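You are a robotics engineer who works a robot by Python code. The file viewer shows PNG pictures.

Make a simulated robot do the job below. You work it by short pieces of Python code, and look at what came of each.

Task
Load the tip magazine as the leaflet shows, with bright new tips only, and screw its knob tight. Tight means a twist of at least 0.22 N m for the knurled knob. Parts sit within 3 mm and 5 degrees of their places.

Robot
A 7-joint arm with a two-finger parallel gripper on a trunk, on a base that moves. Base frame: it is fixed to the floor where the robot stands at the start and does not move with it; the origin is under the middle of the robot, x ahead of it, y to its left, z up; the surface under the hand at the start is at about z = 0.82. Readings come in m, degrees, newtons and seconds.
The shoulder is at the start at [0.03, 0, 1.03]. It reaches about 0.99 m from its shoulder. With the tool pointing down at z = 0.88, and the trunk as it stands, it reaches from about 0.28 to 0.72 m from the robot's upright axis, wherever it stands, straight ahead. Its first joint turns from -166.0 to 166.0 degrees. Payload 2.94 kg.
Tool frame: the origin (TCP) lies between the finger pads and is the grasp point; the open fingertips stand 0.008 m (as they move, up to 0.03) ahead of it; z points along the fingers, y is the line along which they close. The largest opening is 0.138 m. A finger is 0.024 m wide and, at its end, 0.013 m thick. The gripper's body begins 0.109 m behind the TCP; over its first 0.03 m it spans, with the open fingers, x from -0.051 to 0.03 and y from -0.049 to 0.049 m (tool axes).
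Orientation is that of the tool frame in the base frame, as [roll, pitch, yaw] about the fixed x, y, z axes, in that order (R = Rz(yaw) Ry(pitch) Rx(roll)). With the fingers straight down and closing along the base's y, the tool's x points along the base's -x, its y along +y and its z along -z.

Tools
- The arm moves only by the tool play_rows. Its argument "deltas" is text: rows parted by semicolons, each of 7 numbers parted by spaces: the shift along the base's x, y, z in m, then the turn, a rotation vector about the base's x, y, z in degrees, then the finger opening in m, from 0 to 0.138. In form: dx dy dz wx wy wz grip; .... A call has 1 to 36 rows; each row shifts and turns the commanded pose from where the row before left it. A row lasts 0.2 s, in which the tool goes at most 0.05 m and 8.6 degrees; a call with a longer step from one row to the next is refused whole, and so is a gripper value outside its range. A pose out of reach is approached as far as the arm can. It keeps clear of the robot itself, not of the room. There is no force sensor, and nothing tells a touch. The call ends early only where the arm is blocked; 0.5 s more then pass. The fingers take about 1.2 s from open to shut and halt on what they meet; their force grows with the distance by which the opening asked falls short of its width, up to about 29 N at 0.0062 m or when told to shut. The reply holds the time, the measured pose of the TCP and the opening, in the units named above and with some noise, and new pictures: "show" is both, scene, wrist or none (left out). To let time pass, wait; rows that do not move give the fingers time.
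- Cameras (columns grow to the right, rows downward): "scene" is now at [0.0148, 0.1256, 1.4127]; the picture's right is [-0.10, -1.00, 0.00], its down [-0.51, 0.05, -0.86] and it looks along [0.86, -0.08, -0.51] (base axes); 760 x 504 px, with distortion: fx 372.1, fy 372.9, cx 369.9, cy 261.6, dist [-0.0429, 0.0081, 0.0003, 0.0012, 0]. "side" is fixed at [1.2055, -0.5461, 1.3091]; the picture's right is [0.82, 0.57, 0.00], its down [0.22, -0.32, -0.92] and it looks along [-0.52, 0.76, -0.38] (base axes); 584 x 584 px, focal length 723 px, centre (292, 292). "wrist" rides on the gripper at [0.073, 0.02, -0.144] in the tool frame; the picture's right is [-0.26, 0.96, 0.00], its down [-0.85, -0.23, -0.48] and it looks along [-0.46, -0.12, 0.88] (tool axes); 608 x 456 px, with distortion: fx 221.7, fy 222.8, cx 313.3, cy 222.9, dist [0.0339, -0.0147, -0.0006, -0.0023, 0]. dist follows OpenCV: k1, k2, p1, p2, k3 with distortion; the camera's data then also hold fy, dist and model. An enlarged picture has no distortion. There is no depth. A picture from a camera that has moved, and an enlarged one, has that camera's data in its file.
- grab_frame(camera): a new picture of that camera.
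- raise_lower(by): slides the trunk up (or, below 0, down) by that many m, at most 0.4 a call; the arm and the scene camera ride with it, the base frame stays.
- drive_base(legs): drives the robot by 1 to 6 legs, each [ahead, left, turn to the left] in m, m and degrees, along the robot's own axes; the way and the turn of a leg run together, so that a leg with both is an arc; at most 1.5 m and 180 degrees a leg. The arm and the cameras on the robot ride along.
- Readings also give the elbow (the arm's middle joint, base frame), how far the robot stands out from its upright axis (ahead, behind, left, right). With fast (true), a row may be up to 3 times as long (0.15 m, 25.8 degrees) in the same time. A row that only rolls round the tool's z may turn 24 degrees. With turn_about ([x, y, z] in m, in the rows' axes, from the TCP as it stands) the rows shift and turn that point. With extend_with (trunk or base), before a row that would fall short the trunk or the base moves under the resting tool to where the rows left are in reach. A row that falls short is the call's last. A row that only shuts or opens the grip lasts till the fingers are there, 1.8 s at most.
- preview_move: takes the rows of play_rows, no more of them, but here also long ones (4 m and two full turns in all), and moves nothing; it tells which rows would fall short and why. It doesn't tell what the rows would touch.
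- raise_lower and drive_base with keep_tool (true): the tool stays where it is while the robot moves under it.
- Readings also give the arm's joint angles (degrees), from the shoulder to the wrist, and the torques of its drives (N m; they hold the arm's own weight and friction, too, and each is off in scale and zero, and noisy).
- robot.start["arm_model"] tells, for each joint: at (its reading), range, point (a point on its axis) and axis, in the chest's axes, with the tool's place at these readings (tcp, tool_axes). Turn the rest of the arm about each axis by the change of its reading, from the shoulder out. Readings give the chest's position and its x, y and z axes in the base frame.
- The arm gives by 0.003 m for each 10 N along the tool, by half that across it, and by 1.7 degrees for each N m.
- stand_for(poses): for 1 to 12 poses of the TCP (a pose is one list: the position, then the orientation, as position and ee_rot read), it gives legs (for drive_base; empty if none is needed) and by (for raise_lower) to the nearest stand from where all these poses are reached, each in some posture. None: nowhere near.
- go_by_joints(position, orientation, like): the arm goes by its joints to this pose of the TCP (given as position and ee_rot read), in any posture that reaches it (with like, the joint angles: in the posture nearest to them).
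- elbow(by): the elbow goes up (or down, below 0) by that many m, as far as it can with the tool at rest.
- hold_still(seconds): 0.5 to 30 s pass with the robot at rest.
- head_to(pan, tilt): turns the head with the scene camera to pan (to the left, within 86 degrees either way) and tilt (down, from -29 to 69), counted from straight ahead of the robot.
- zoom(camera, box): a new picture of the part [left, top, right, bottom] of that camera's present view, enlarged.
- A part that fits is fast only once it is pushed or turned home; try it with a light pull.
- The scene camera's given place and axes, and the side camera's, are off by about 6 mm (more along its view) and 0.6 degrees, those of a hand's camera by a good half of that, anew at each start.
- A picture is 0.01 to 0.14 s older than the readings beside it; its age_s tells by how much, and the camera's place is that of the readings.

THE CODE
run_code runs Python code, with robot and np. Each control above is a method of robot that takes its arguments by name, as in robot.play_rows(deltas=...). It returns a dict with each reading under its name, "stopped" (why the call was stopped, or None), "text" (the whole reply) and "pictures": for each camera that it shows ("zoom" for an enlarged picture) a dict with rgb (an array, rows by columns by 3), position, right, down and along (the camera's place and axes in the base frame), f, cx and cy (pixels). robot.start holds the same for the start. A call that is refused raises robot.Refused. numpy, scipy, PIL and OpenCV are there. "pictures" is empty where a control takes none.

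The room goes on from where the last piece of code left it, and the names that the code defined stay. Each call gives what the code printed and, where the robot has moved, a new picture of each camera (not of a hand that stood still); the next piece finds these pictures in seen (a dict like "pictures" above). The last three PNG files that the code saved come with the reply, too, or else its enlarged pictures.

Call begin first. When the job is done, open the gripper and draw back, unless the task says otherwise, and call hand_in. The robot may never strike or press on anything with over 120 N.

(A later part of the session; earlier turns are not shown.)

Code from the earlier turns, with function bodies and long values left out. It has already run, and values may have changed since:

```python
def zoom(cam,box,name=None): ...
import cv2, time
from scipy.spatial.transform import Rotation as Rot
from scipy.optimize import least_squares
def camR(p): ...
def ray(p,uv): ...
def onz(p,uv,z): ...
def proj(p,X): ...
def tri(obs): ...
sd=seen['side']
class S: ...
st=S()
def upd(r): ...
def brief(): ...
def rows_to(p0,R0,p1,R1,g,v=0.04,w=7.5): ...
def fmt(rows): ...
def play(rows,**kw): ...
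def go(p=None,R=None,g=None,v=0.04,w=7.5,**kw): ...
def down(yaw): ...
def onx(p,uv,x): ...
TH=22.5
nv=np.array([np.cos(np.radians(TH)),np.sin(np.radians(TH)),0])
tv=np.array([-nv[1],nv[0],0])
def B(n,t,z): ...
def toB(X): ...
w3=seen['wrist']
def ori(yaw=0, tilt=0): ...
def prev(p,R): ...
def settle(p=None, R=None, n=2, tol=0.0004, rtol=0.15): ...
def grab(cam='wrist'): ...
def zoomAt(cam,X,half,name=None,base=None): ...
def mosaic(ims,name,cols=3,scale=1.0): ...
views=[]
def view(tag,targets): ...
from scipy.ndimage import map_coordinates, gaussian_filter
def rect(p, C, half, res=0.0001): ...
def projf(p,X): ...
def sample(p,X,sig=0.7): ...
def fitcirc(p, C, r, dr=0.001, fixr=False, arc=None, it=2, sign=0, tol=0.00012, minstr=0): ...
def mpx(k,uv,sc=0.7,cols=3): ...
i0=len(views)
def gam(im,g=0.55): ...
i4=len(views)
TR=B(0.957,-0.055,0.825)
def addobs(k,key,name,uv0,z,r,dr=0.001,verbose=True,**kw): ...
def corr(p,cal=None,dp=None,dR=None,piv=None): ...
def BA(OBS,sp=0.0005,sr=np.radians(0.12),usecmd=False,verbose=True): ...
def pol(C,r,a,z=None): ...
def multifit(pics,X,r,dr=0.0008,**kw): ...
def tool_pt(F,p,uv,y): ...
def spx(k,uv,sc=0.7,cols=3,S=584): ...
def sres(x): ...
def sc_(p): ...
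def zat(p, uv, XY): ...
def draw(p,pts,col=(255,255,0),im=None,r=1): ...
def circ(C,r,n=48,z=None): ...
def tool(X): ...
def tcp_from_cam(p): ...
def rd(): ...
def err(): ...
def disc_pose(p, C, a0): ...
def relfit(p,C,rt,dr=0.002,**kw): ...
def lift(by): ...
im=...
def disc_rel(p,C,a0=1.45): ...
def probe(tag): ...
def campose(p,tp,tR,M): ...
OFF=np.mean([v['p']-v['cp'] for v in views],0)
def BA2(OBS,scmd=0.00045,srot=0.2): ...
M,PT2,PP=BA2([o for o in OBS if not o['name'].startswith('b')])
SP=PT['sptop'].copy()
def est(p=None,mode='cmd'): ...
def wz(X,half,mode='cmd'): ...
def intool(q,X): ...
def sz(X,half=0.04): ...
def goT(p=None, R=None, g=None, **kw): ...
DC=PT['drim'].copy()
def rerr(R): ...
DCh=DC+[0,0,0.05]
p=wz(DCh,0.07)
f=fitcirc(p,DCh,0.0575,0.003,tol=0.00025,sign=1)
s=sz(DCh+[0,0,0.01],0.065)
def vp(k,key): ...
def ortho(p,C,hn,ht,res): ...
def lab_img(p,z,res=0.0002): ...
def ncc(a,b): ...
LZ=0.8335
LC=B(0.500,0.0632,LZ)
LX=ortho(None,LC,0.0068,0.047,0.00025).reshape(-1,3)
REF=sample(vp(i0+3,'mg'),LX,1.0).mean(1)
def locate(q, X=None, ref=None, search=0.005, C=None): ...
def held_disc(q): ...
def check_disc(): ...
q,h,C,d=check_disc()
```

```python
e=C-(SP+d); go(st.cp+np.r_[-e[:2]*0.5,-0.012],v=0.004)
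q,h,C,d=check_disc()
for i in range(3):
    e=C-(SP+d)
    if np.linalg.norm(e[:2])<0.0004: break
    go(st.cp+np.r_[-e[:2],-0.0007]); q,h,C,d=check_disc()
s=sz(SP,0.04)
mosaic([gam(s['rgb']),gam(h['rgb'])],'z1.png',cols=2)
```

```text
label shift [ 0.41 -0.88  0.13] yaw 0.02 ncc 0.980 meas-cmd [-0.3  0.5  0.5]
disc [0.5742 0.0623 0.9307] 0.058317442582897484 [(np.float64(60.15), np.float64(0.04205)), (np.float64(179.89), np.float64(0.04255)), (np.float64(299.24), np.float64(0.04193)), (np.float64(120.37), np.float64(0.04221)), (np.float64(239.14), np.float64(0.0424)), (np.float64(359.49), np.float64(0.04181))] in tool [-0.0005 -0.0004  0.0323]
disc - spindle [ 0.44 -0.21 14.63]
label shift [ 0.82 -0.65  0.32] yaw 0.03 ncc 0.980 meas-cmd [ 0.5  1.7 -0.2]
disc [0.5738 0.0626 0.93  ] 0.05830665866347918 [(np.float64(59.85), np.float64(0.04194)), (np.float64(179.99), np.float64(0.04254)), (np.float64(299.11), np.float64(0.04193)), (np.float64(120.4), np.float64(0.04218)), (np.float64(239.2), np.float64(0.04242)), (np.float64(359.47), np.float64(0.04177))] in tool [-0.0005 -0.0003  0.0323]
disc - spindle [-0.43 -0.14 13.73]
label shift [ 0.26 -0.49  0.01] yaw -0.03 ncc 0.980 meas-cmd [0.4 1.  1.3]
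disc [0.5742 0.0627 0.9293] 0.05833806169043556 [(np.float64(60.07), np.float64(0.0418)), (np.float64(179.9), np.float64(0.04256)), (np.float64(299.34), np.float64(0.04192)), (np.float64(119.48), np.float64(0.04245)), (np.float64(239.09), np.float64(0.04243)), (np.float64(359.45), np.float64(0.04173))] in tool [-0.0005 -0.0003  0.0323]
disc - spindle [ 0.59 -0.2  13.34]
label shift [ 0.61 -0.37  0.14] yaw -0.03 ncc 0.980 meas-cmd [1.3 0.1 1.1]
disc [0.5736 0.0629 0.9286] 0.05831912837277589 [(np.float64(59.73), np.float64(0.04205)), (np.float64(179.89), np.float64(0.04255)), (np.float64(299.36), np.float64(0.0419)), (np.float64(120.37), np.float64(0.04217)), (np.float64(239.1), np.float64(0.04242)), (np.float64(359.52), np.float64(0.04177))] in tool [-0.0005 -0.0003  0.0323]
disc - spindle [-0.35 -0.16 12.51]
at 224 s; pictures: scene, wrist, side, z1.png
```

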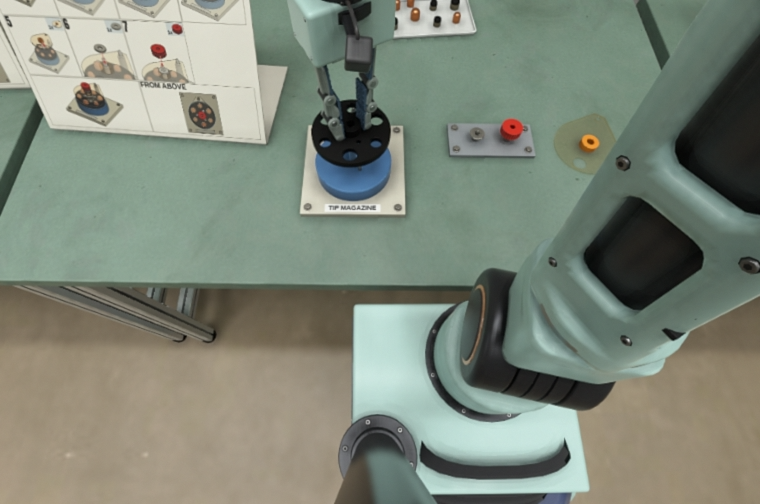

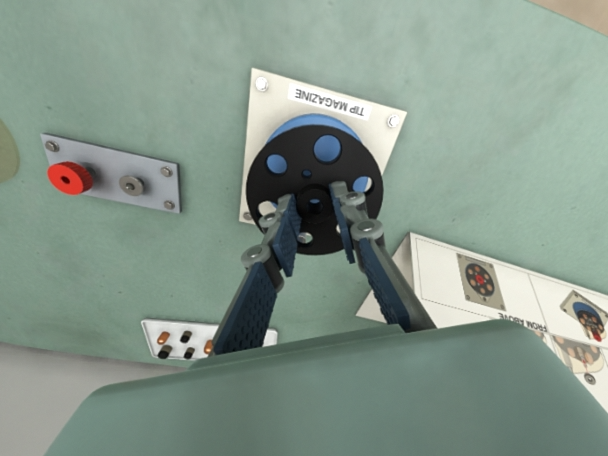

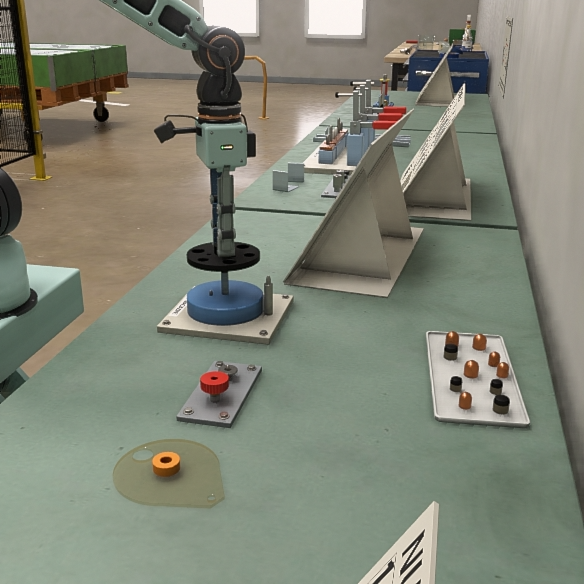

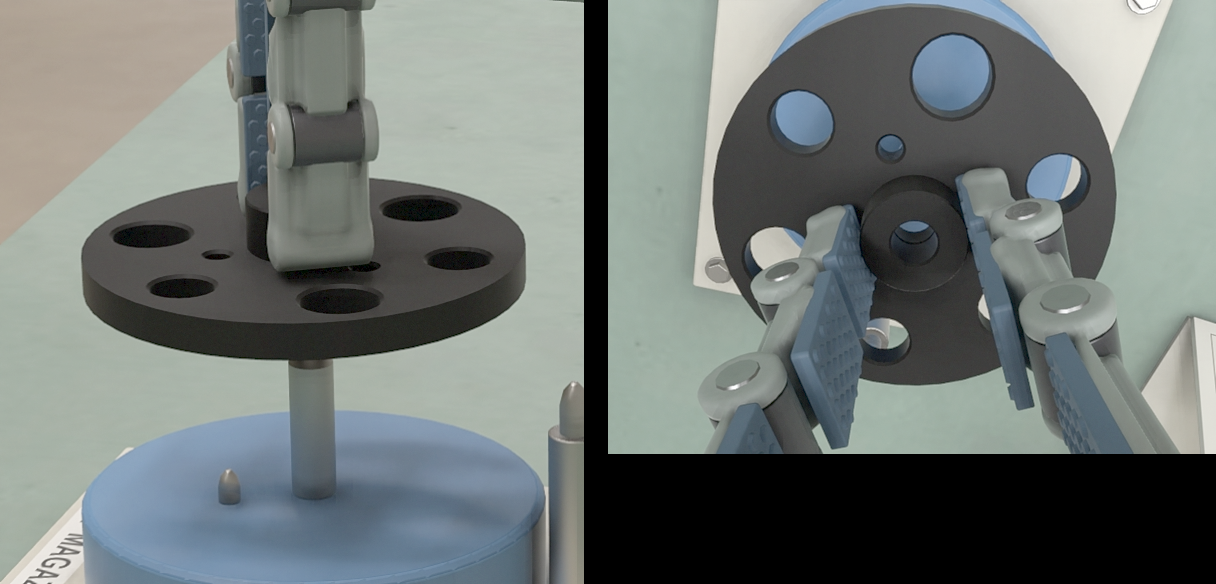

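```python
def descend(total,step=0.004,lim=0.0028,v=0.002,cb=None):
    done=0
    while done<total-1e-6:
        s_=min(step,total-done); go(st.cp+[0,0,-s_],v=v); done+=s_
        e=st.p-st.cp-OFF
        extra=cb() if cb else ''
        print('z %.4f'%(st.cp[2]+OFF[2]),'lag',np.round(toB(e)*1e3,1),'rot',err()[1],'tau',st.tau[:6],extra)
        if e[2]>lim: print('LAG'); return False
    return True
def lab():
    q=wz(LC,0.045); d,yw,c=locate(q,search=0.003); return 'label %s %.2f'%(np.round(-toB(d)*1e3,2),c)
ok=descend(0.048,0.006,cb=lab)
q,h,C,d=check_disc()
s=sz(SP-[0,0,0.03],0.04)
mosaic([gam(s['rgb']),gam(h['rgb'])],'z1.png',cols=2)
```

```text
z 0.9549 lag [0.8 0.9 0.8] rot [ 0.23  0.15 -0.18] tau [-1.56 -8.42  1.04 -7.76 -0.11 -0.08] label [ 0.12  0.51 -0.17] 0.98
z 0.9489 lag [0.9 2.2 0.7] rot [ 0.2   0.43 -0.08] tau [-1.73 -8.74  0.87 -8.04 -0.07 -0.02] label [0.33 1.45 0.23] 0.98
z 0.9429 lag [-1.9  1.1  0.5] rot [ 0.21  0.29 -0.08] tau [-1.07 -8.87  0.7  -7.89  0.05 -0.03] label [-0.66  0.83 -0.3 ] 0.98
z 0.9369 lag [-0.3  1.3  0.5] rot [ 0.15  0.21 -0.18] tau [-1.42 -8.21  0.92 -7.45  0.07  0.03] label [0.22 0.71 0.14] 0.98
z 0.9309 lag [-0.5  0.4  0.5] rot [ 0.09  0.13 -0.08] tau [-1.55 -9.03  1.01 -7.91  0.11  0.03] label [ 0.12  0.79 -0.21] 0.98
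z 0.9249 lag [0.3 0.2 0.4] rot [ 0.24  0.01 -0.08] tau [-1.77 -8.77  1.46 -6.6   0.42  0.55] label [ 0.11  0.46 -0.07] 0.98
z 0.9189 lag [-0.1  1.2  1.3] rot [ 0.24  0.01 -0.18] tau [-2.28 -8.29  2.05 -6.09  0.32  0.54] label [0.03 0.37 1.94] 0.98
z 0.9129 lag [-0.1  0.2  0.5] rot [ 0.23  0.15 -0.18] tau [-2.21 -9.39  1.59 -5.66  0.42  0.55] label [0.29 0.72 0.24] 0.98
label shift [-0.26 -0.7  -0.12] yaw -0.02 ncc 0.980 meas-cmd [0.1 0.1 0.9]
disc [0.5737 0.0629 0.8806] 0.05833636883930754 [(np.float64(60.23), np.float64(0.04197)), (np.float64(179.87), np.float64(0.04259)), (np.float64(298.93), np.float64(0.04194)), (np.float64(119.53), np.float64(0.04252)), (np.float64(239.09), np.float64(0.04244)), (np.float64(359.47), np.float64(0.04178))] in tool [-0.0005 -0.0003  0.0323]
disc - spindle [  0.59   0.22 -35.22]
at 233 s; pictures: scene, wrist, side, z1.png
```

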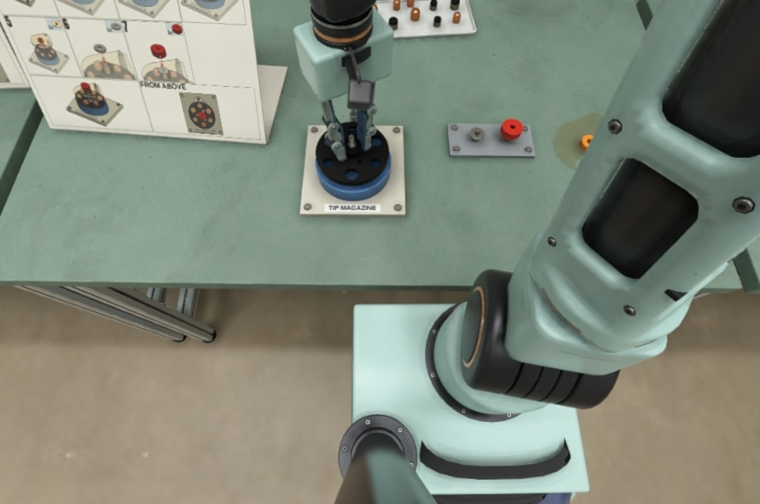

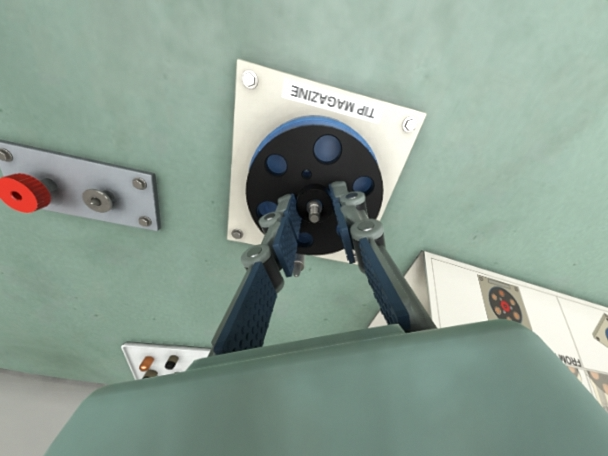

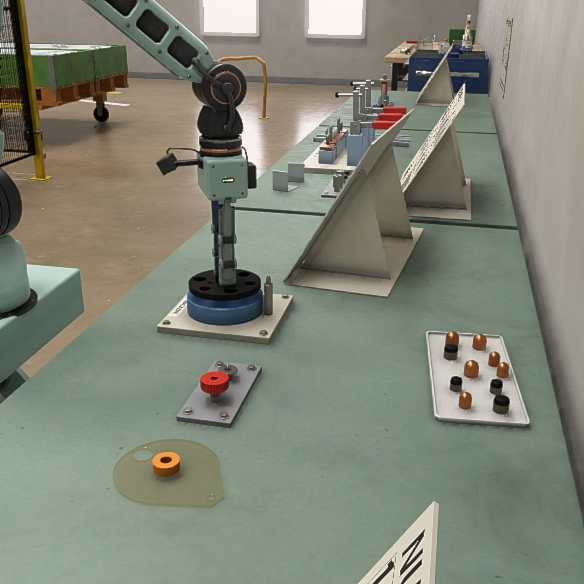

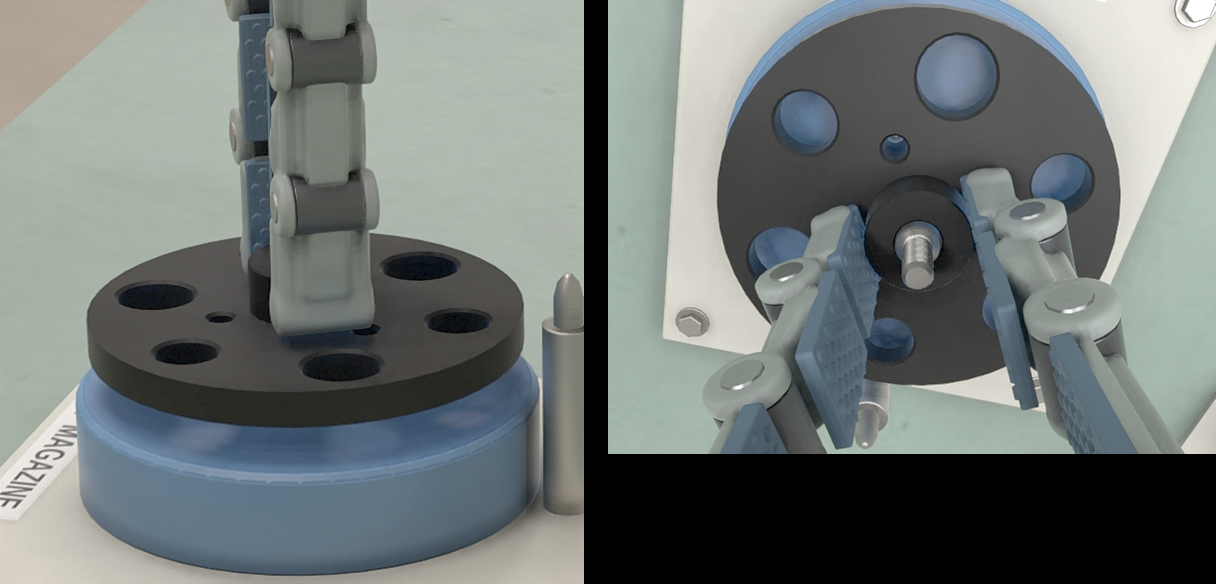

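```python
ok=descend(0.0135,0.00225,lim=0.0042,cb=lab)
q,h,C,d=check_disc()
s=sz(SP-[0,0,0.04],0.04)
mosaic([gam(s['rgb']),gam(h['rgb'])],'z1.png',cols=2)
```

```text
z 0.9106 lag [1.  1.7 0.8] rot [ 0.23  0.15 -0.08] tau [-2.13 -8.44  1.77 -5.75  0.45  0.71] label [0.26 0.71 0.72] 0.98
z 0.9084 lag [0.2 0.2 1.6] rot [ 0.16  0.07 -0.08] tau [-2.25 -8.72  1.83 -5.99  0.47  0.75] label [0.21 0.59 1.46] 0.98
z 0.9061 lag [0.8 0.8 2.4] rot [ 0.04 -0.08 -0.08] tau [-2.33 -8.02  2.09 -5.62  0.7   0.63] label [0.3  1.02 1.76] 0.98
z 0.9039 lag [ 1.  -0.5  1.7] rot [ 0.1  -0.01 -0.08] tau [-2.31 -8.18  1.93 -6.05  0.53  0.81] label [0.22 0.78 1.79] 0.98
z 0.9016 lag [-0.1  1.7  2.6] rot [ 0.1  -0.01 -0.08] tau [-2.47 -8.09  2.06 -5.82  0.56  0.89] label [0.19 0.77 1.82] 0.98
z 0.8994 lag [-0.8  2.2  2.8] rot [ 0.3   0.09 -0.08] tau [-2.06 -9.1   2.23 -5.31  0.73  0.65] label [0.22 0.51 1.99] 0.98
label shift [-0.15 -0.56 -1.94] yaw 0.01 ncc 0.980 meas-cmd [-0.6  2.2  3.2]
disc [0.5736 0.0628 0.8671] 0.05826336902890028 [(np.float64(60.6), np.float64(0.04227)), (np.float64(179.79), np.float64(0.04242)), (np.float64(299.3), np.float64(0.04197)), (np.float64(119.5), np.float64(0.04258)), (np.float64(239.3), np.float64(0.04232)), (np.float64(359.5), np.float64(0.04167))] in tool [-0.0004 -0.0004  0.0323]
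disc - spindle [  0.37  -0.01 -46.9 ]
at 237 s; pictures: scene, wrist, side, z1.png
```

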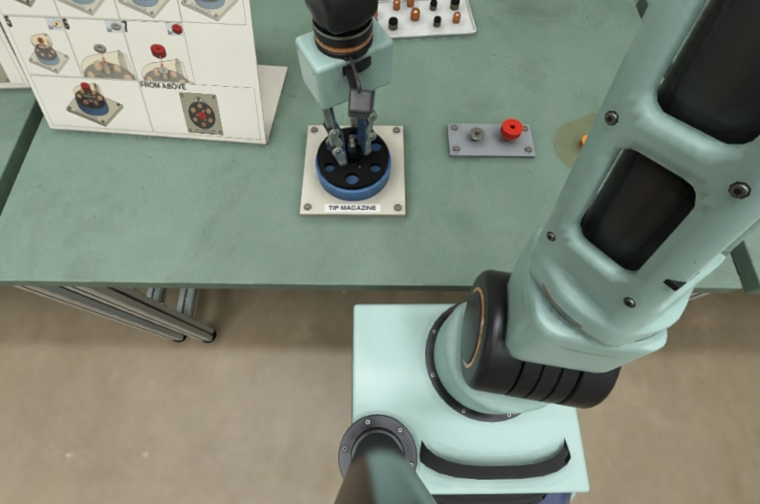

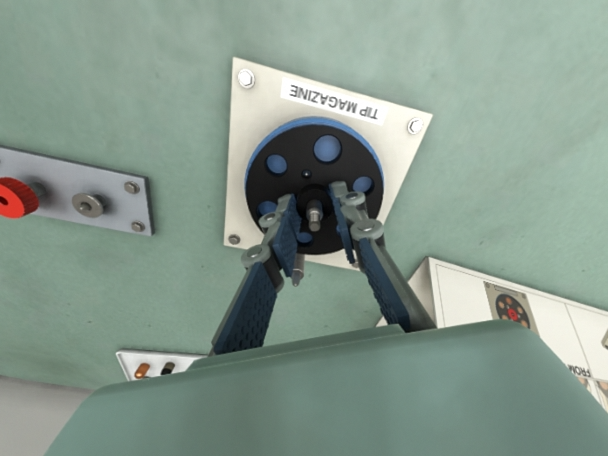

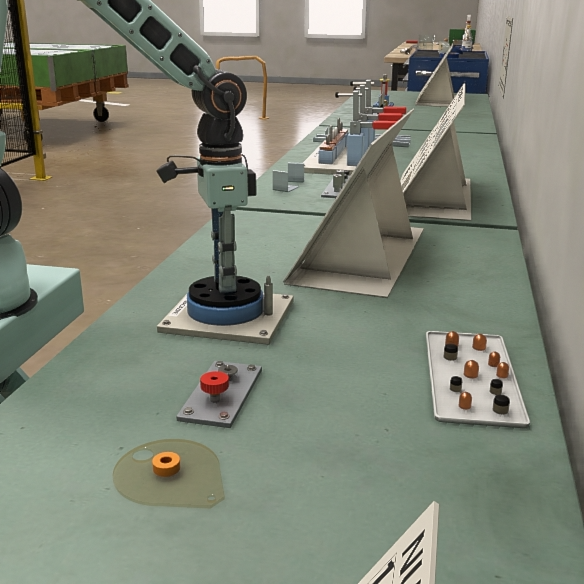

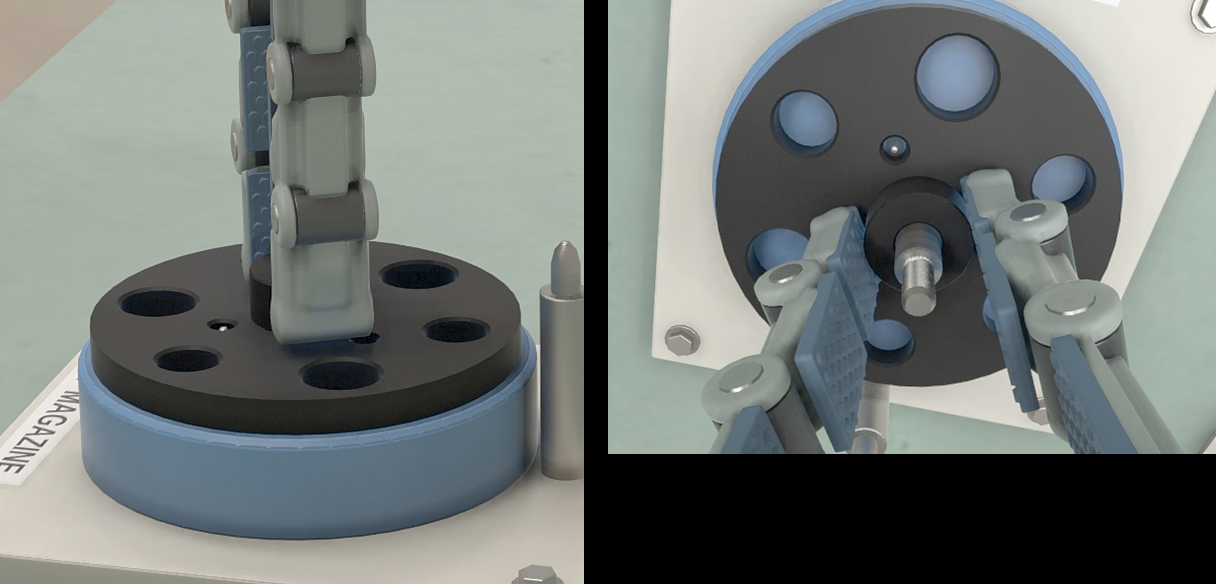

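```python
ok=descend(0.003,0.0015,lim=0.006,cb=lab)
q,h,C,d=check_disc()
s1=sz(SP-[0,0,0.04],0.04)
go(st.cp+[0,0,0.004],v=0.002); go(g=0.045); go(st.cp+[0,0,0.055],v=0.015); go(g=0.10); rd()
s=sz(SP-[0,0,0.04],0.04)
h=wz(SP-[0,0,0.046],0.07)
mosaic([gam(s['rgb']),gam(h['rgb'])],'z1.png',cols=2)
```

```text
z 0.8979 lag [-0.9  2.2  4.3] rot [ 0.24  0.01 -0.08] tau [-1.91 -6.37  2.03 -3.57  0.76  0.43] label [0.15 0.56 3.42] 0.98
z 0.8964 lag [-0.9  2.2  5.8] rot [ 0.32 -0.05 -0.08] tau [-2.37 -4.86  1.85 -3.24  0.65  0.32] label [0.1  0.53 4.92] 0.98
label shift [-0.09 -0.59 -4.95] yaw 0.03 ncc 0.980 meas-cmd [-0.6  2.2  6.2]
disc [0.5737 0.0628 0.8641] 0.05825595410776238 [(np.float64(60.56), np.float64(0.04235)), (np.float64(179.79), np.float64(0.04242)), (np.float64(299.36), np.float64(0.04198)), (np.float64(119.46), np.float64(0.04259)), (np.float64(239.26), np.float64(0.04233)), (np.float64(359.57), np.float64(0.04168))] in tool [-0.0004 -0.0003  0.0323]
disc - spindle [  0.38   0.03 -46.89]
at 243 s; pictures: scene, wrist, side, z1.png
```

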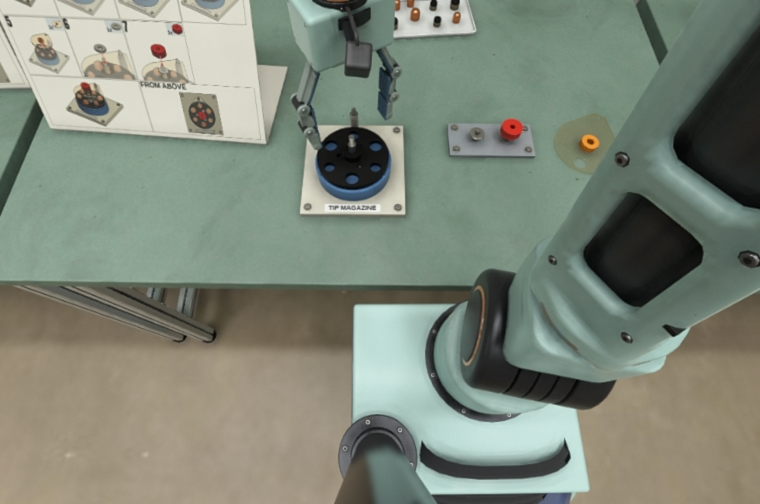

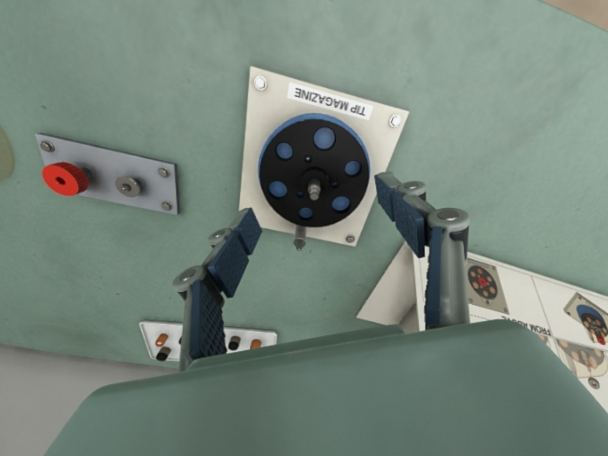

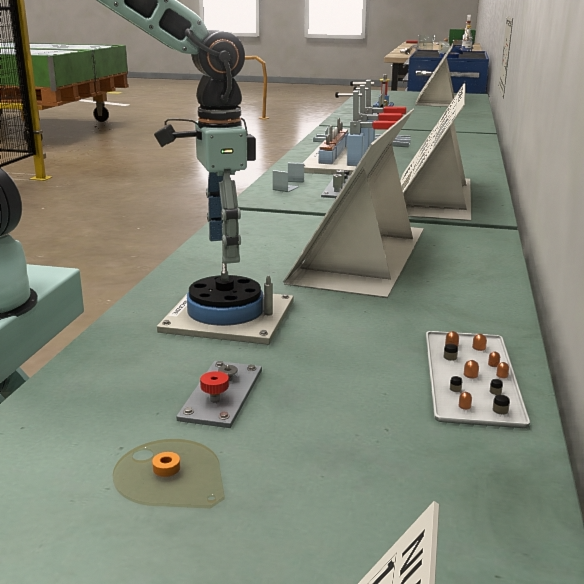

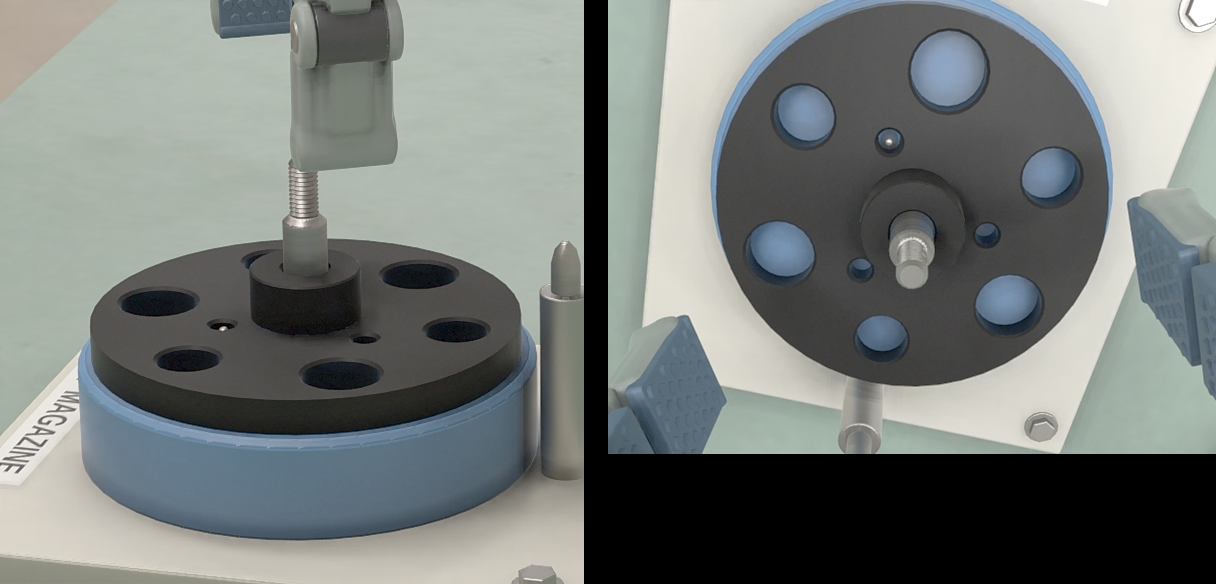

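```python
q=wz(LC,0.045); d,yw,c=locate(q); print(toB(d),c)
DTOP=0.8690
h2=dict(h); h2['position']=h['position']-d
POCK={}
for a in (180,60,300,0,120,240):
    g=fitcirc(h2,pol(SP,0.042,a,DTOP),0.011 if a%120==60 else 0.009,0.0012,tol=0.00018); dd=toB(g['C']-SP); print(a,np.round(dd*1e3,2),round(g['r']*1e3,2),round(g['frac'],2),np.hypot(*dd[:2]),np.degrees(np.arctan2(dd[1],dd[0]))%360)
def copper(im):
    f=gaussian_filter(im.astype(float),(0.7,0.7,0)); return (f[...,0]-f[...,2])/(f.sum(2)+30)
def tip_pts(base,R,H,hd,axis=None,n=40):
    pts=[]
    prof=[(R,0),(R,H-hd)]+[(R*np.cos(a),H-hd+hd*np.sin(a)) for a in np.radians([15,30,45,60,75,88])]
    th=np.arange(n)*2*np.pi/n
    Rm=np.eye(3) if axis is None else Rot.align_vectors([axis],[[0,0,1]])[0].as_matrix()
    for r,z in prof: pts.append(np.stack([r*np.cos(th),r*np.sin(th),0*th+z],1))
    return np.concatenate(pts)@Rm.T+base
from scipy.spatial import ConvexHull
def hull_sd(p,P,uv):
    eq=ConvexHull(projf(p,P)).equations; return (uv@eq[:,:2].T+eq[:,2]).max(1)
def contour(p,X,thr=0.13,rad=0.02):
    m=copper(p['rgb']); 
    mk=(m>thr).astype(np.uint8); n,lb,stt,cen=cv2.connectedComponentsWithStats(mk)
    uv=projf(p,X)[0]; px=rad*p['f']/np.linalg.norm(X-p['position'])
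    c=[(np.linalg.norm(cen[i]-uv),i) for i in range(1,n) if stt[i,4]>0.05*px*px]
    if not c or min(c)[0]>px: return None
    i=min(c)[1]; cs,_=cv2.findContours((lb==i).astype(np.uint8),cv2.RETR_EXTERNAL,cv2.CHAIN_APPROX_NONE); c=max(cs,key=len)[:,0,:].astype(float)
    Hh,W=mk.shape; c=c[(c[:,0]>1)&(c[:,0]<W-2)&(c[:,1]>1)&(c[:,1]<Hh-2)]
    return c
SDT=sz(TR,0.075)
tp0={'B1':((408,285),(452,338)),'B2':((409,296),(479,340)),'B3':((373,298),(471,367)),'S1':((340,302),(465,398)),'S2':((378,309),(502,369)),'S3':((390,304),(494,357))}
TIP={}
for n,(a,b) in tp0.items():
    X,e=tri([(corr(w3),a),(sc_(sd),b)]); X[2]=0.833
    obs=[]
    for k in range(3):
        for key in 'lmr':
            p=vp(i4+k,key); uv=projf(p,X)[0]
            if 60<uv[0]<548 and 60<uv[1]<394:
                c=contour(p,X)
                if c is not None: obs.append((p,c[::3])); break
    if n in('B2','B3','S1'):
        c=contour(SDT,X); obs.append((SDT,c[::3]))
    def res(x): return np.r_[np.concatenate([(hull_sd(p,tip_pts(x[:3],*x[3:6]),c)+0.5)/p['f']*np.linalg.norm(X-p['position'])/0.0003 for p,c in obs]),(x[2]-0.822)/0.0003]
    s=least_squares(res,[X[0],X[1],0.822,0.009,0.022,0.009],x_scale=1e-3,loss='soft_l1')
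    print(n,len(obs),toB(s.x[:3]),s.x[3:],np.sqrt(np.mean(s.fun**2))*0.3); TIP[n]=s.x
im=SDT['rgb'].copy()
for n,x in TIP.items():
    uv=projf(SDT,tip_pts(x[:3],*x[3:6])); hl=uv[ConvexHull(uv).vertices]; cv2.polylines(im,[np.round(hl*16).astype(np.int32)],True,(0,255,0),1,cv2.LINE_AA,4)
mosaic([im,sz(TIP['B3'][:3]+[0,0,0.01],0.02)],'z1.png',cols=2)
```

```text
[ 0.0003 -0.0008  0.0003] 0.9794506917107197
180 [-42.08   0.24 -46.95] 10.38 1.0 0.04207810756590151 179.6781669408348
60 [ 21.13  36.19 -46.95] 10.37 1.0 0.041906815645164956 59.71445772916168
300 [ 20.71 -36.56 -46.95] 10.38 1.02 0.04202367502448787 299.53282659834656
0 [ 41.93  -0.34 -46.95] 8.37 1.06 0.041930948493896086 359.53739022080566
120 [-20.84  36.48 -46.95] 8.39 1.03 0.04201554194590947 119.73828531671907
240 [-21.31 -36.29 -46.95] 8.4 1.02 0.04207797647586569 239.58016421277267
B1 2 [0.9377 0.0314 0.8217] [0.0099 0.0228 0.0107] 0.33611121622608503
B2 3 [0.9765 0.0315 0.8239] [0.0098 0.0223 0.0099] 0.2963939650714493
B3 4 [ 0.963  -0.0576  0.8245] [0.0099 0.0226 0.0119] 0.7703023276442712
S1 4 [ 0.9543 -0.1436  0.8248] [0.0079 0.02   0.0075] 1.2125643519997853
Traceback (most recent call last):
  File "code44", line 44, in <module>
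    s=least_squares(res,[X[0],X[1],0.822,0.009,0.022,0.009],x_scale=1e-3,loss='soft_l1')
  File "code44", line 43, in res
    def res(x): return np.r_[np.concatenate([(hull_sd(p,tip_pts(x[:3],*x[3:6]),c)+0.5)/p['f']*np.linalg.norm(X-p['position'])/0.0003 for p,c in obs]),(x[2]-0.822)/0.0003]
                             ~~~~~~~~~~~~~~^^^^^^^^^^^^^^^^^^^^^^^^^^^^^^^^^^^^^^^^^^^^^^^^^^^^^^^^^^^^^^^^^^^^^^^^^^^^^^^^^^^^^^^^^^^^^^^^^^^^^^^^^^
ValueError: need at least one array to concatenate
at 243 s; pictures: 686_zoom.png, 688_zoom.png
```

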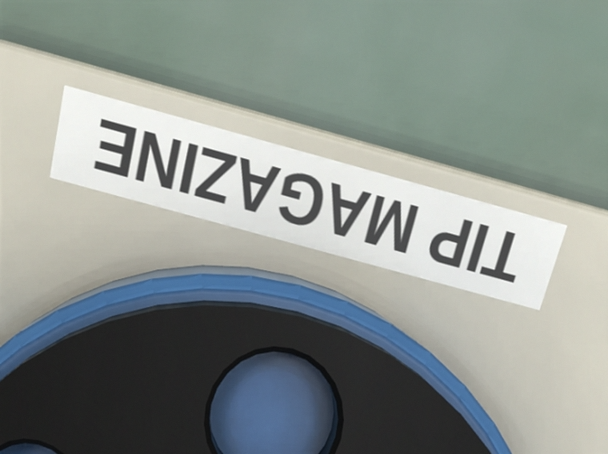

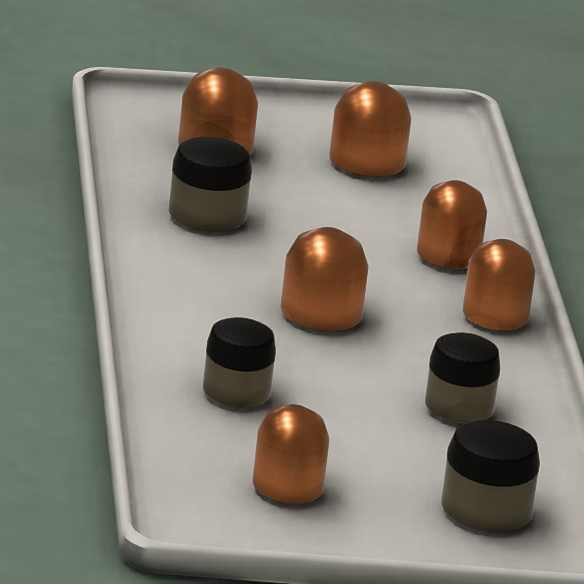

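```python
SH={'B':(0.010,0.023,0.0105),'S':(0.008,0.020,0.008)}
trp={'B1':[(528,20),(1128,114),(529,659)],'B2':[(553,126),(1129,208),(508,741)],'B3':[(315,240),(913,241),(299,695)],'S1':[(134,336),(711,279),(47,650)],'S2':[(375,301),(955,308),(321,776)],'S3':[(433,245),(1016,275),(390,764)]}
for n,l in trp.items():
    X,e=tri([(vp(i4+k,'tr'),mpx(k,l[k],1,2)) for k in range(3)])
    obs=[(vp(i4+k,'tr'),contour(vp(i4+k,'tr'),X,rad=0.012)) for k in range(3)]
    def res(x): return np.concatenate([(hull_sd(p,tip_pts(x[:3],*SH[n[0]]),c[::2])+0.5)/p['f']*np.linalg.norm(X-p['position'])/0.0003 for p,c in obs])
    s=least_squares(res,[X[0],X[1],0.822],x_scale=1e-3,loss='soft_l1'); print(n,toB(s.x),np.sqrt(np.mean(s.fun**2))*0.3,end=' ')
    s=least_squares(lambda x:res(np.r_[x,0.8225]),s.x[:2],x_scale=1e-3,loss='soft_l1'); TIP[n]=np.r_[s.x,0.8225]; print(toB(TIP[n]))
wp={'W1':([(410,104),(1018,155),(427,656)],(212,156),0.0105),'W2':([(194,275),(789,240),(161,643)],(240,334),0.0085),'W3':([(270,349),(849,327),(201,756)],(464,348),0.0085),'W4':([(194,405),(762,360),(78,760)],(493,440),0.0105)}
WORN={}
for n,(l,sp_,r) in wp.items():
    X,e=tri([(vp(i4+k,'tr'),mpx(k,l[k],1,2)) for k in range(3)]+[(SDT,sp_)]); print(n,toB(X),np.round(e*1e3,1)); WORN[n]=(X,r)
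p=vp(i4+2,'base')
print([toB(onz(p,uv,0.826)) for uv in [(80,95),(383,112),(357,205),(145,204)]])
im=SDT['rgb'].copy()
for n,x in TIP.items():
    uv=projf(SDT,tip_pts(x[:3],*SH[n[0]])); hl=uv[ConvexHull(uv).vertices]; cv2.polylines(im,[np.round(hl*16).astype(np.int32)],True,(0,255,0),1,cv2.LINE_AA,4)
s=sz(TIP['S1'][:3]+[0,0,0.01],0.02)
mosaic([im,cv2.resize(SDT['rgb'][210:356,252:398],(584,584),interpolation=cv2.INTER_CUBIC)],'z1.png',cols=2)
```

```text
B1 [0.939  0.0322 0.8181] 0.8956236016398448 [0.9365 0.0308 0.8225]
B2 [0.9765 0.0317 0.8222] 0.6964507670124567 [0.9763 0.0316 0.8225]
B3 [ 0.9651 -0.058   0.8204] 0.8422834452661675 [ 0.9637 -0.0577  0.8225]
S1 [ 0.9531 -0.1427  0.8265] 1.3376272366704496 [ 0.9556 -0.1448  0.8225]
S2 [ 1.0069 -0.0494  0.8223] 0.739316836526443 [ 1.0067 -0.0494  0.8225]
S3 [ 0.9964 -0.0189  0.8226] 0.6488261203407428 [ 0.9964 -0.0189  0.8225]
Traceback (most recent call last):
  File "code45", line 13, in <module>
    X,e=tri([(vp(i4+k,'tr'),mpx(k,l[k],1,2)) for k in range(3)]+[(SDT,sp_)]); print(n,toB(X),np.round(e*1e3,1)); WORN[n]=(X,r)
                                                                                                      ~^~~~
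TypeError: can't multiply sequence by non-int of type 'float'
at 243 s; pictures: none, as the robot has not moved
```

```python
for n,(l,sp_,r) in wp.items():
    X,e=tri([(vp(i4+k,'tr'),mpx(k,l[k],1,2)) for k in range(3)]+[(SDT,sp_)]); print(n,toB(X),np.round(np.array(e)*1e3,1)); WORN[n]=(X,r)
p=vp(i4+2,'base')
print([toB(onz(p,uv,0.826)) for uv in [(80,95),(383,112),(357,205),(145,204)]])
im=SDT['rgb'].copy()
for n,x in TIP.items():
    uv=projf(SDT,tip_pts(x[:3],*SH[n[0]])); hl=uv[ConvexHull(uv).vertices]; cv2.polylines(im,[np.round(hl*16).astype(np.int32)],True,(0,255,0),1,cv2.LINE_AA,4)
mosaic([im,cv2.resize(SDT['rgb'][210:356,252:398],(584,584),interpolation=cv2.INTER_CUBIC)],'z1.png',cols=2)
SHO=np.array(st.r['chest position'])+0.03*nv
def clearance(n,yaw,tilt,present,xoff=0.0,extra=0.004):
    R=SH[n[0]][0]; Rt=Rot.from_euler('z',TH+yaw,degrees=True); out=(1,None)
    for m in present:
        if m==n: continue
        X,r=(TIP[m],SH[m[0]][0]) if m in TIP else WORN[m]
        d=Rt.inv().apply(np.r_[(X-TIP[n])[:2],0])   # d[0]: away from the camera
        lo,hi=-0.012+xoff-0.016*np.tan(np.radians(tilt)),0.012+xoff
        dx=max(lo-d[0],0,d[0]-hi); dy=max(0,abs(d[1])-(R+extra+0.013))
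        c=np.hypot(dx,dy)-r
        if c<out[0]: out=(c,m)
    return out
def wristd(X,yaw,tilt): return np.linalg.norm(X+[0,0,0.006]-ori(yaw,tilt).apply([0,0,0.301])-SHO)
allp=list(TIP)+list(WORN)
for n in TIP:
    pres=[m for m in allp if not (n[0]=='S' and m[0]=='B')]
    print(n,' '.join('%d:%.0f%s(%.3f)'%(y,clearance(n,y,15,pres)[0]*1e3,clearance(n,y,15,pres)[1],wristd(TIP[n],y,15)) for y in range(-60,91,15)))
```

```text
W1 [ 0.9342 -0.0102  0.8409] [1.3 0.8 1.  0.4]
W2 [ 0.9419 -0.102   0.8399] [1.5 0.6 1.4 0.3]
W3 [ 0.9933 -0.0971  0.8394] [1.3 1.1 1.8 1.1]
W4 [ 0.9977 -0.1429  0.8419] [1.4 0.5 1.4 0.7]
[array([ 0.9195, -0.1787,  0.826 ]), array([0.896 , 0.0646, 0.826 ]), array([1.0115, 0.079 , 0.826 ]), array([ 1.0339, -0.1722,  0.826 ])]
B1 -60:1B2(0.678) -45:5W1(0.659) -30:1W1(0.642) -15:3W1(0.630) 0:3W1(0.623) 15:1W1(0.621) 30:-1W1(0.625) 45:4W1(0.635) 60:1B2(0.649) 75:1B2(0.667) 90:3B2(0.686)
B2 -60:-2B1(0.716) -45:1B1(0.697) -30:8B1(0.681) -15:12B1(0.668) 0:14B1(0.661) 15:12B1(0.660) 30:9B1(0.664) 45:2B1(0.674) 60:-2B1(0.688) 75:1B1(0.706) 90:3B1(0.726)
B3 -60:7S2(0.683) -45:8S2(0.665) -30:13S2(0.650) -15:13W2(0.640) 0:10W2(0.636) 15:11W2(0.637) 30:13W3(0.644) 45:13W3(0.656) 60:10S2(0.672) 75:6S2(0.691) 90:8S2(0.711)
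S1 -60:4W4(0.665) -45:7W4(0.648) -30:9W2(0.636) -15:7W2(0.628) 0:9W2(0.626) 15:11W2(0.630) 30:10W2(0.640) 45:9W2(0.654) 60:5W4(0.672) 75:5W4(0.691) 90:7W4(0.711)
S2 -60:7S3(0.726) -45:5S3(0.708) -30:-0S3(0.694) -15:-6S3(0.683) 0:-3S3(0.679) 15:-1S3(0.680) 30:-1S3(0.687) 45:-4S3(0.699) 60:1S3(0.715) 75:7S3(0.733) 90:10S3(0.753)
S3 -60:12S2(0.722) -45:9S2(0.704) -30:4S2(0.689) -15:-2S2(0.678) 0:-3S2(0.672) 15:-1S2(0.672) 30:-1S2(0.678) 45:-4S2(0.689) 60:-3S2(0.705) 75:3S2(0.723) 90:6S2(0.743)
at 243 s; pictures: z1.png
```

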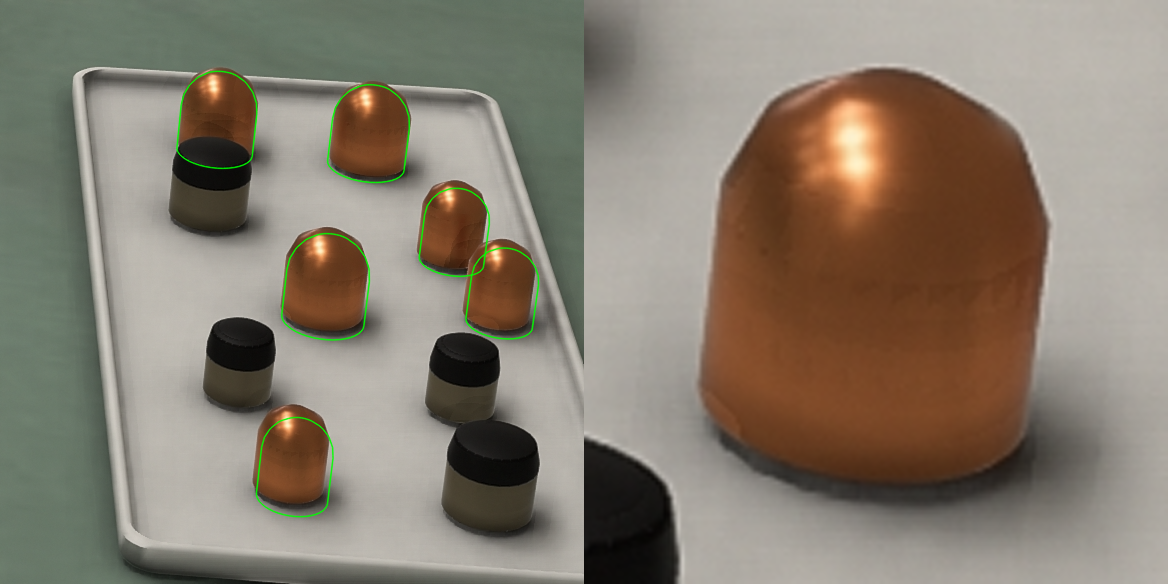

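```python
def prof_pts(base,prof,axis=None,n=48):
    th=np.arange(n)*2*np.pi/n
    P=np.concatenate([np.stack([r*np.cos(th),r*np.sin(th),0*th+z],1) for r,z in prof])
    if axis is not None: P=Rot.align_vectors([axis],[[0,0,1]])[0].apply(P)
    return P+base
def hull_edges(p,P,rng=7,thr=0.10,n=140,chan=None):
    uv=projf(p,P); hl=uv[ConvexHull(uv).vertices]; hl=np.r_[hl,hl[:1]]
    L=np.r_[0,np.cumsum(np.linalg.norm(np.diff(hl,axis=0),axis=1))]; s=np.linspace(0,L[-1],n,endpoint=False)
    f=lambda s:np.stack([np.interp(s%L[-1],L,hl[:,0]),np.interp(s%L[-1],L,hl[:,1])],1)
    c=f(s); t=f(s+2)-f(s-2); t/=np.linalg.norm(t,axis=1)[:,None]; nr=np.stack([t[:,1],-t[:,0]],1)
    if ((c-c.mean(0))*nr).sum()<0: nr=-nr
    im=gaussian_filter(p['rgb'].astype(float),(0.6,0.6,0)); ci=copper(p['rgb']) if chan is None else chan(p['rgb'])
    k=np.arange(-rng-4,rng+4.01,0.25); S_=c[:,None,:]+nr[:,None,:]*k[None,:,None]
    g=lambda a:map_coordinates(a,[S_[...,1],S_[...,0]],order=1,cval=np.nan)
    CI=g(ci); I=np.stack([g(im[...,j]) for j in range(3)],-1); out=[];oc=[]
    for i in range(n):
        if not np.isfinite(CI[i]).all(): continue
        dc=-np.gradient(gaussian_filter(CI[i],2)); j=16+np.argmax(dc[16:-16])
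        ins,outs=I[i,j-14:j-9].mean(0),I[i,j+9:j+14].mean(0)
        if CI[i,j-14:j-9].mean()<thr+0.03 or CI[i,j+9:j+14].mean()>thr: continue
        a=(I[i,j-12:j+13]-outs)@(ins-outs)/((ins-outs)@(ins-outs))
        jj=np.nonzero((a[:-1]>=0.5)&(a[1:]<0.5))[0]
        if len(jj)==0: continue
        m=jj[np.argmin(abs(jj-12))]; e=k[j-12+m]+0.25*(a[m]-0.5)/(a[m]-a[m+1])
        out.append(c[i]+nr[i]*e); oc.append(outs)
    return np.array(out),np.array(oc)
def mkprof(R,x): return [(R-0.0003,0),(R,0.0003),(R,x[0]),(x[1],x[2]),(x[3],x[4]),(x[5],x[6])]
PROF={}
for kind,names,R,x0 in [('B',['B2','B3'],0.010,[0.015,0.0085,0.0185,0.006,0.021,0.003,0.0225]),('S',['S1','S2'],0.008,[0.0135,0.0068,0.0165,0.0048,0.0185,0.0024,0.02])]:
    x0=np.array(x0); obs=[]
    for n in names:
        for p in ([SDT] if n!='S2' else [])+[vp(i4+k,'tr') for k in range(3)]:
            c=contour(p,TIP[n]+[0,0,0.012],rad=0.012); Xb=TIP[n]; Rm=camR(p)
            s=least_squares(lambda u:hull_sd(p,prof_pts(Xb+Rm[:,:2]@u,mkprof(R,x0)),c[::2]),[0,0],x_scale=1e-3,loss='soft_l1'); Xb=Xb+Rm[:,:2]@s.x
            e,_=hull_edges(p,prof_pts(Xb,mkprof(R,x0)),rng=4); obs.append((p,e,Xb,Rm))
    def res(x): return np.r_[np.concatenate([hull_sd(p,prof_pts(Xb+Rm[:,:2]@x[8+2*i:10+2*i],mkprof(x[7],x[:7])),e)/p['f']*np.linalg.norm(Xb-p['position'])/0.0001 for i,(p,e,Xb,Rm) in enumerate(obs)]),(x[:7]-x0)/0.001]
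    s=least_squares(res,np.r_[x0,R,np.zeros(2*len(obs))],x_scale=1e-3,loss='soft_l1'); print(kind,s.x[:8]*1e3,np.median(abs(s.fun))*0.1,[len(o[1]) for o in obs])
    PROF[kind]=mkprof(R,s.x[:7]*np.array([1,R/s.x[7],1,R/s.x[7],1,R/s.x[7],1]))
def tcp_for(base,Rt,xg,hg):
    # TCP such that the tip's axis crosses the fingertip edge at tool x=xg, hg above its base
    return np.array(base)+[0,0,hg]-Rt.apply([xg,0,0.029])
go(g=0.05); goT(B(0.62,0.02,0.975),ori(10,5))
Rt=ori(0,14)
goT(B(0.85,0.02,0.95),Rt)
goT(tcp_for(TIP['B2'],Rt,0.004,0.040),Rt,v=0.02); rd(); brief(); print(err(),rerr(Rt))
w=wz(TIP['B2']+[0,0,0.012],0.03); s=sz(TIP['B2']+[0,0,0.025],0.04)
mosaic([w,s],'z1.png',cols=2)
```

```text
B [13.612   8.4766 18.3945  5.5235 20.4443  3.221  22.0426  9.8514] 0.08585824313671113 [137, 140, 140, 140, 139, 140, 140, 140]
S [13.1371  6.8225 16.8732  6.0354 17.6699  2.5716 20.0423  7.8444] 0.08400384974874034 [136, 140, 140, 140, 140, 140, 140]
t 248.7 pos [0.8845, 0.4036, 0.8945] rot [179.9, 13.9, -157.3] w 0.0496 q [-2.0, 57.1, 24.9, 48.2, -26.6, 65.1, 22.6] stopped None
(array([-1.3,  2.8,  3.3]), array([0.23, 0.22, 0.09])) [0.05 0.13 0.22]
at 249 s; pictures: scene, wrist, side, z1.png
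```

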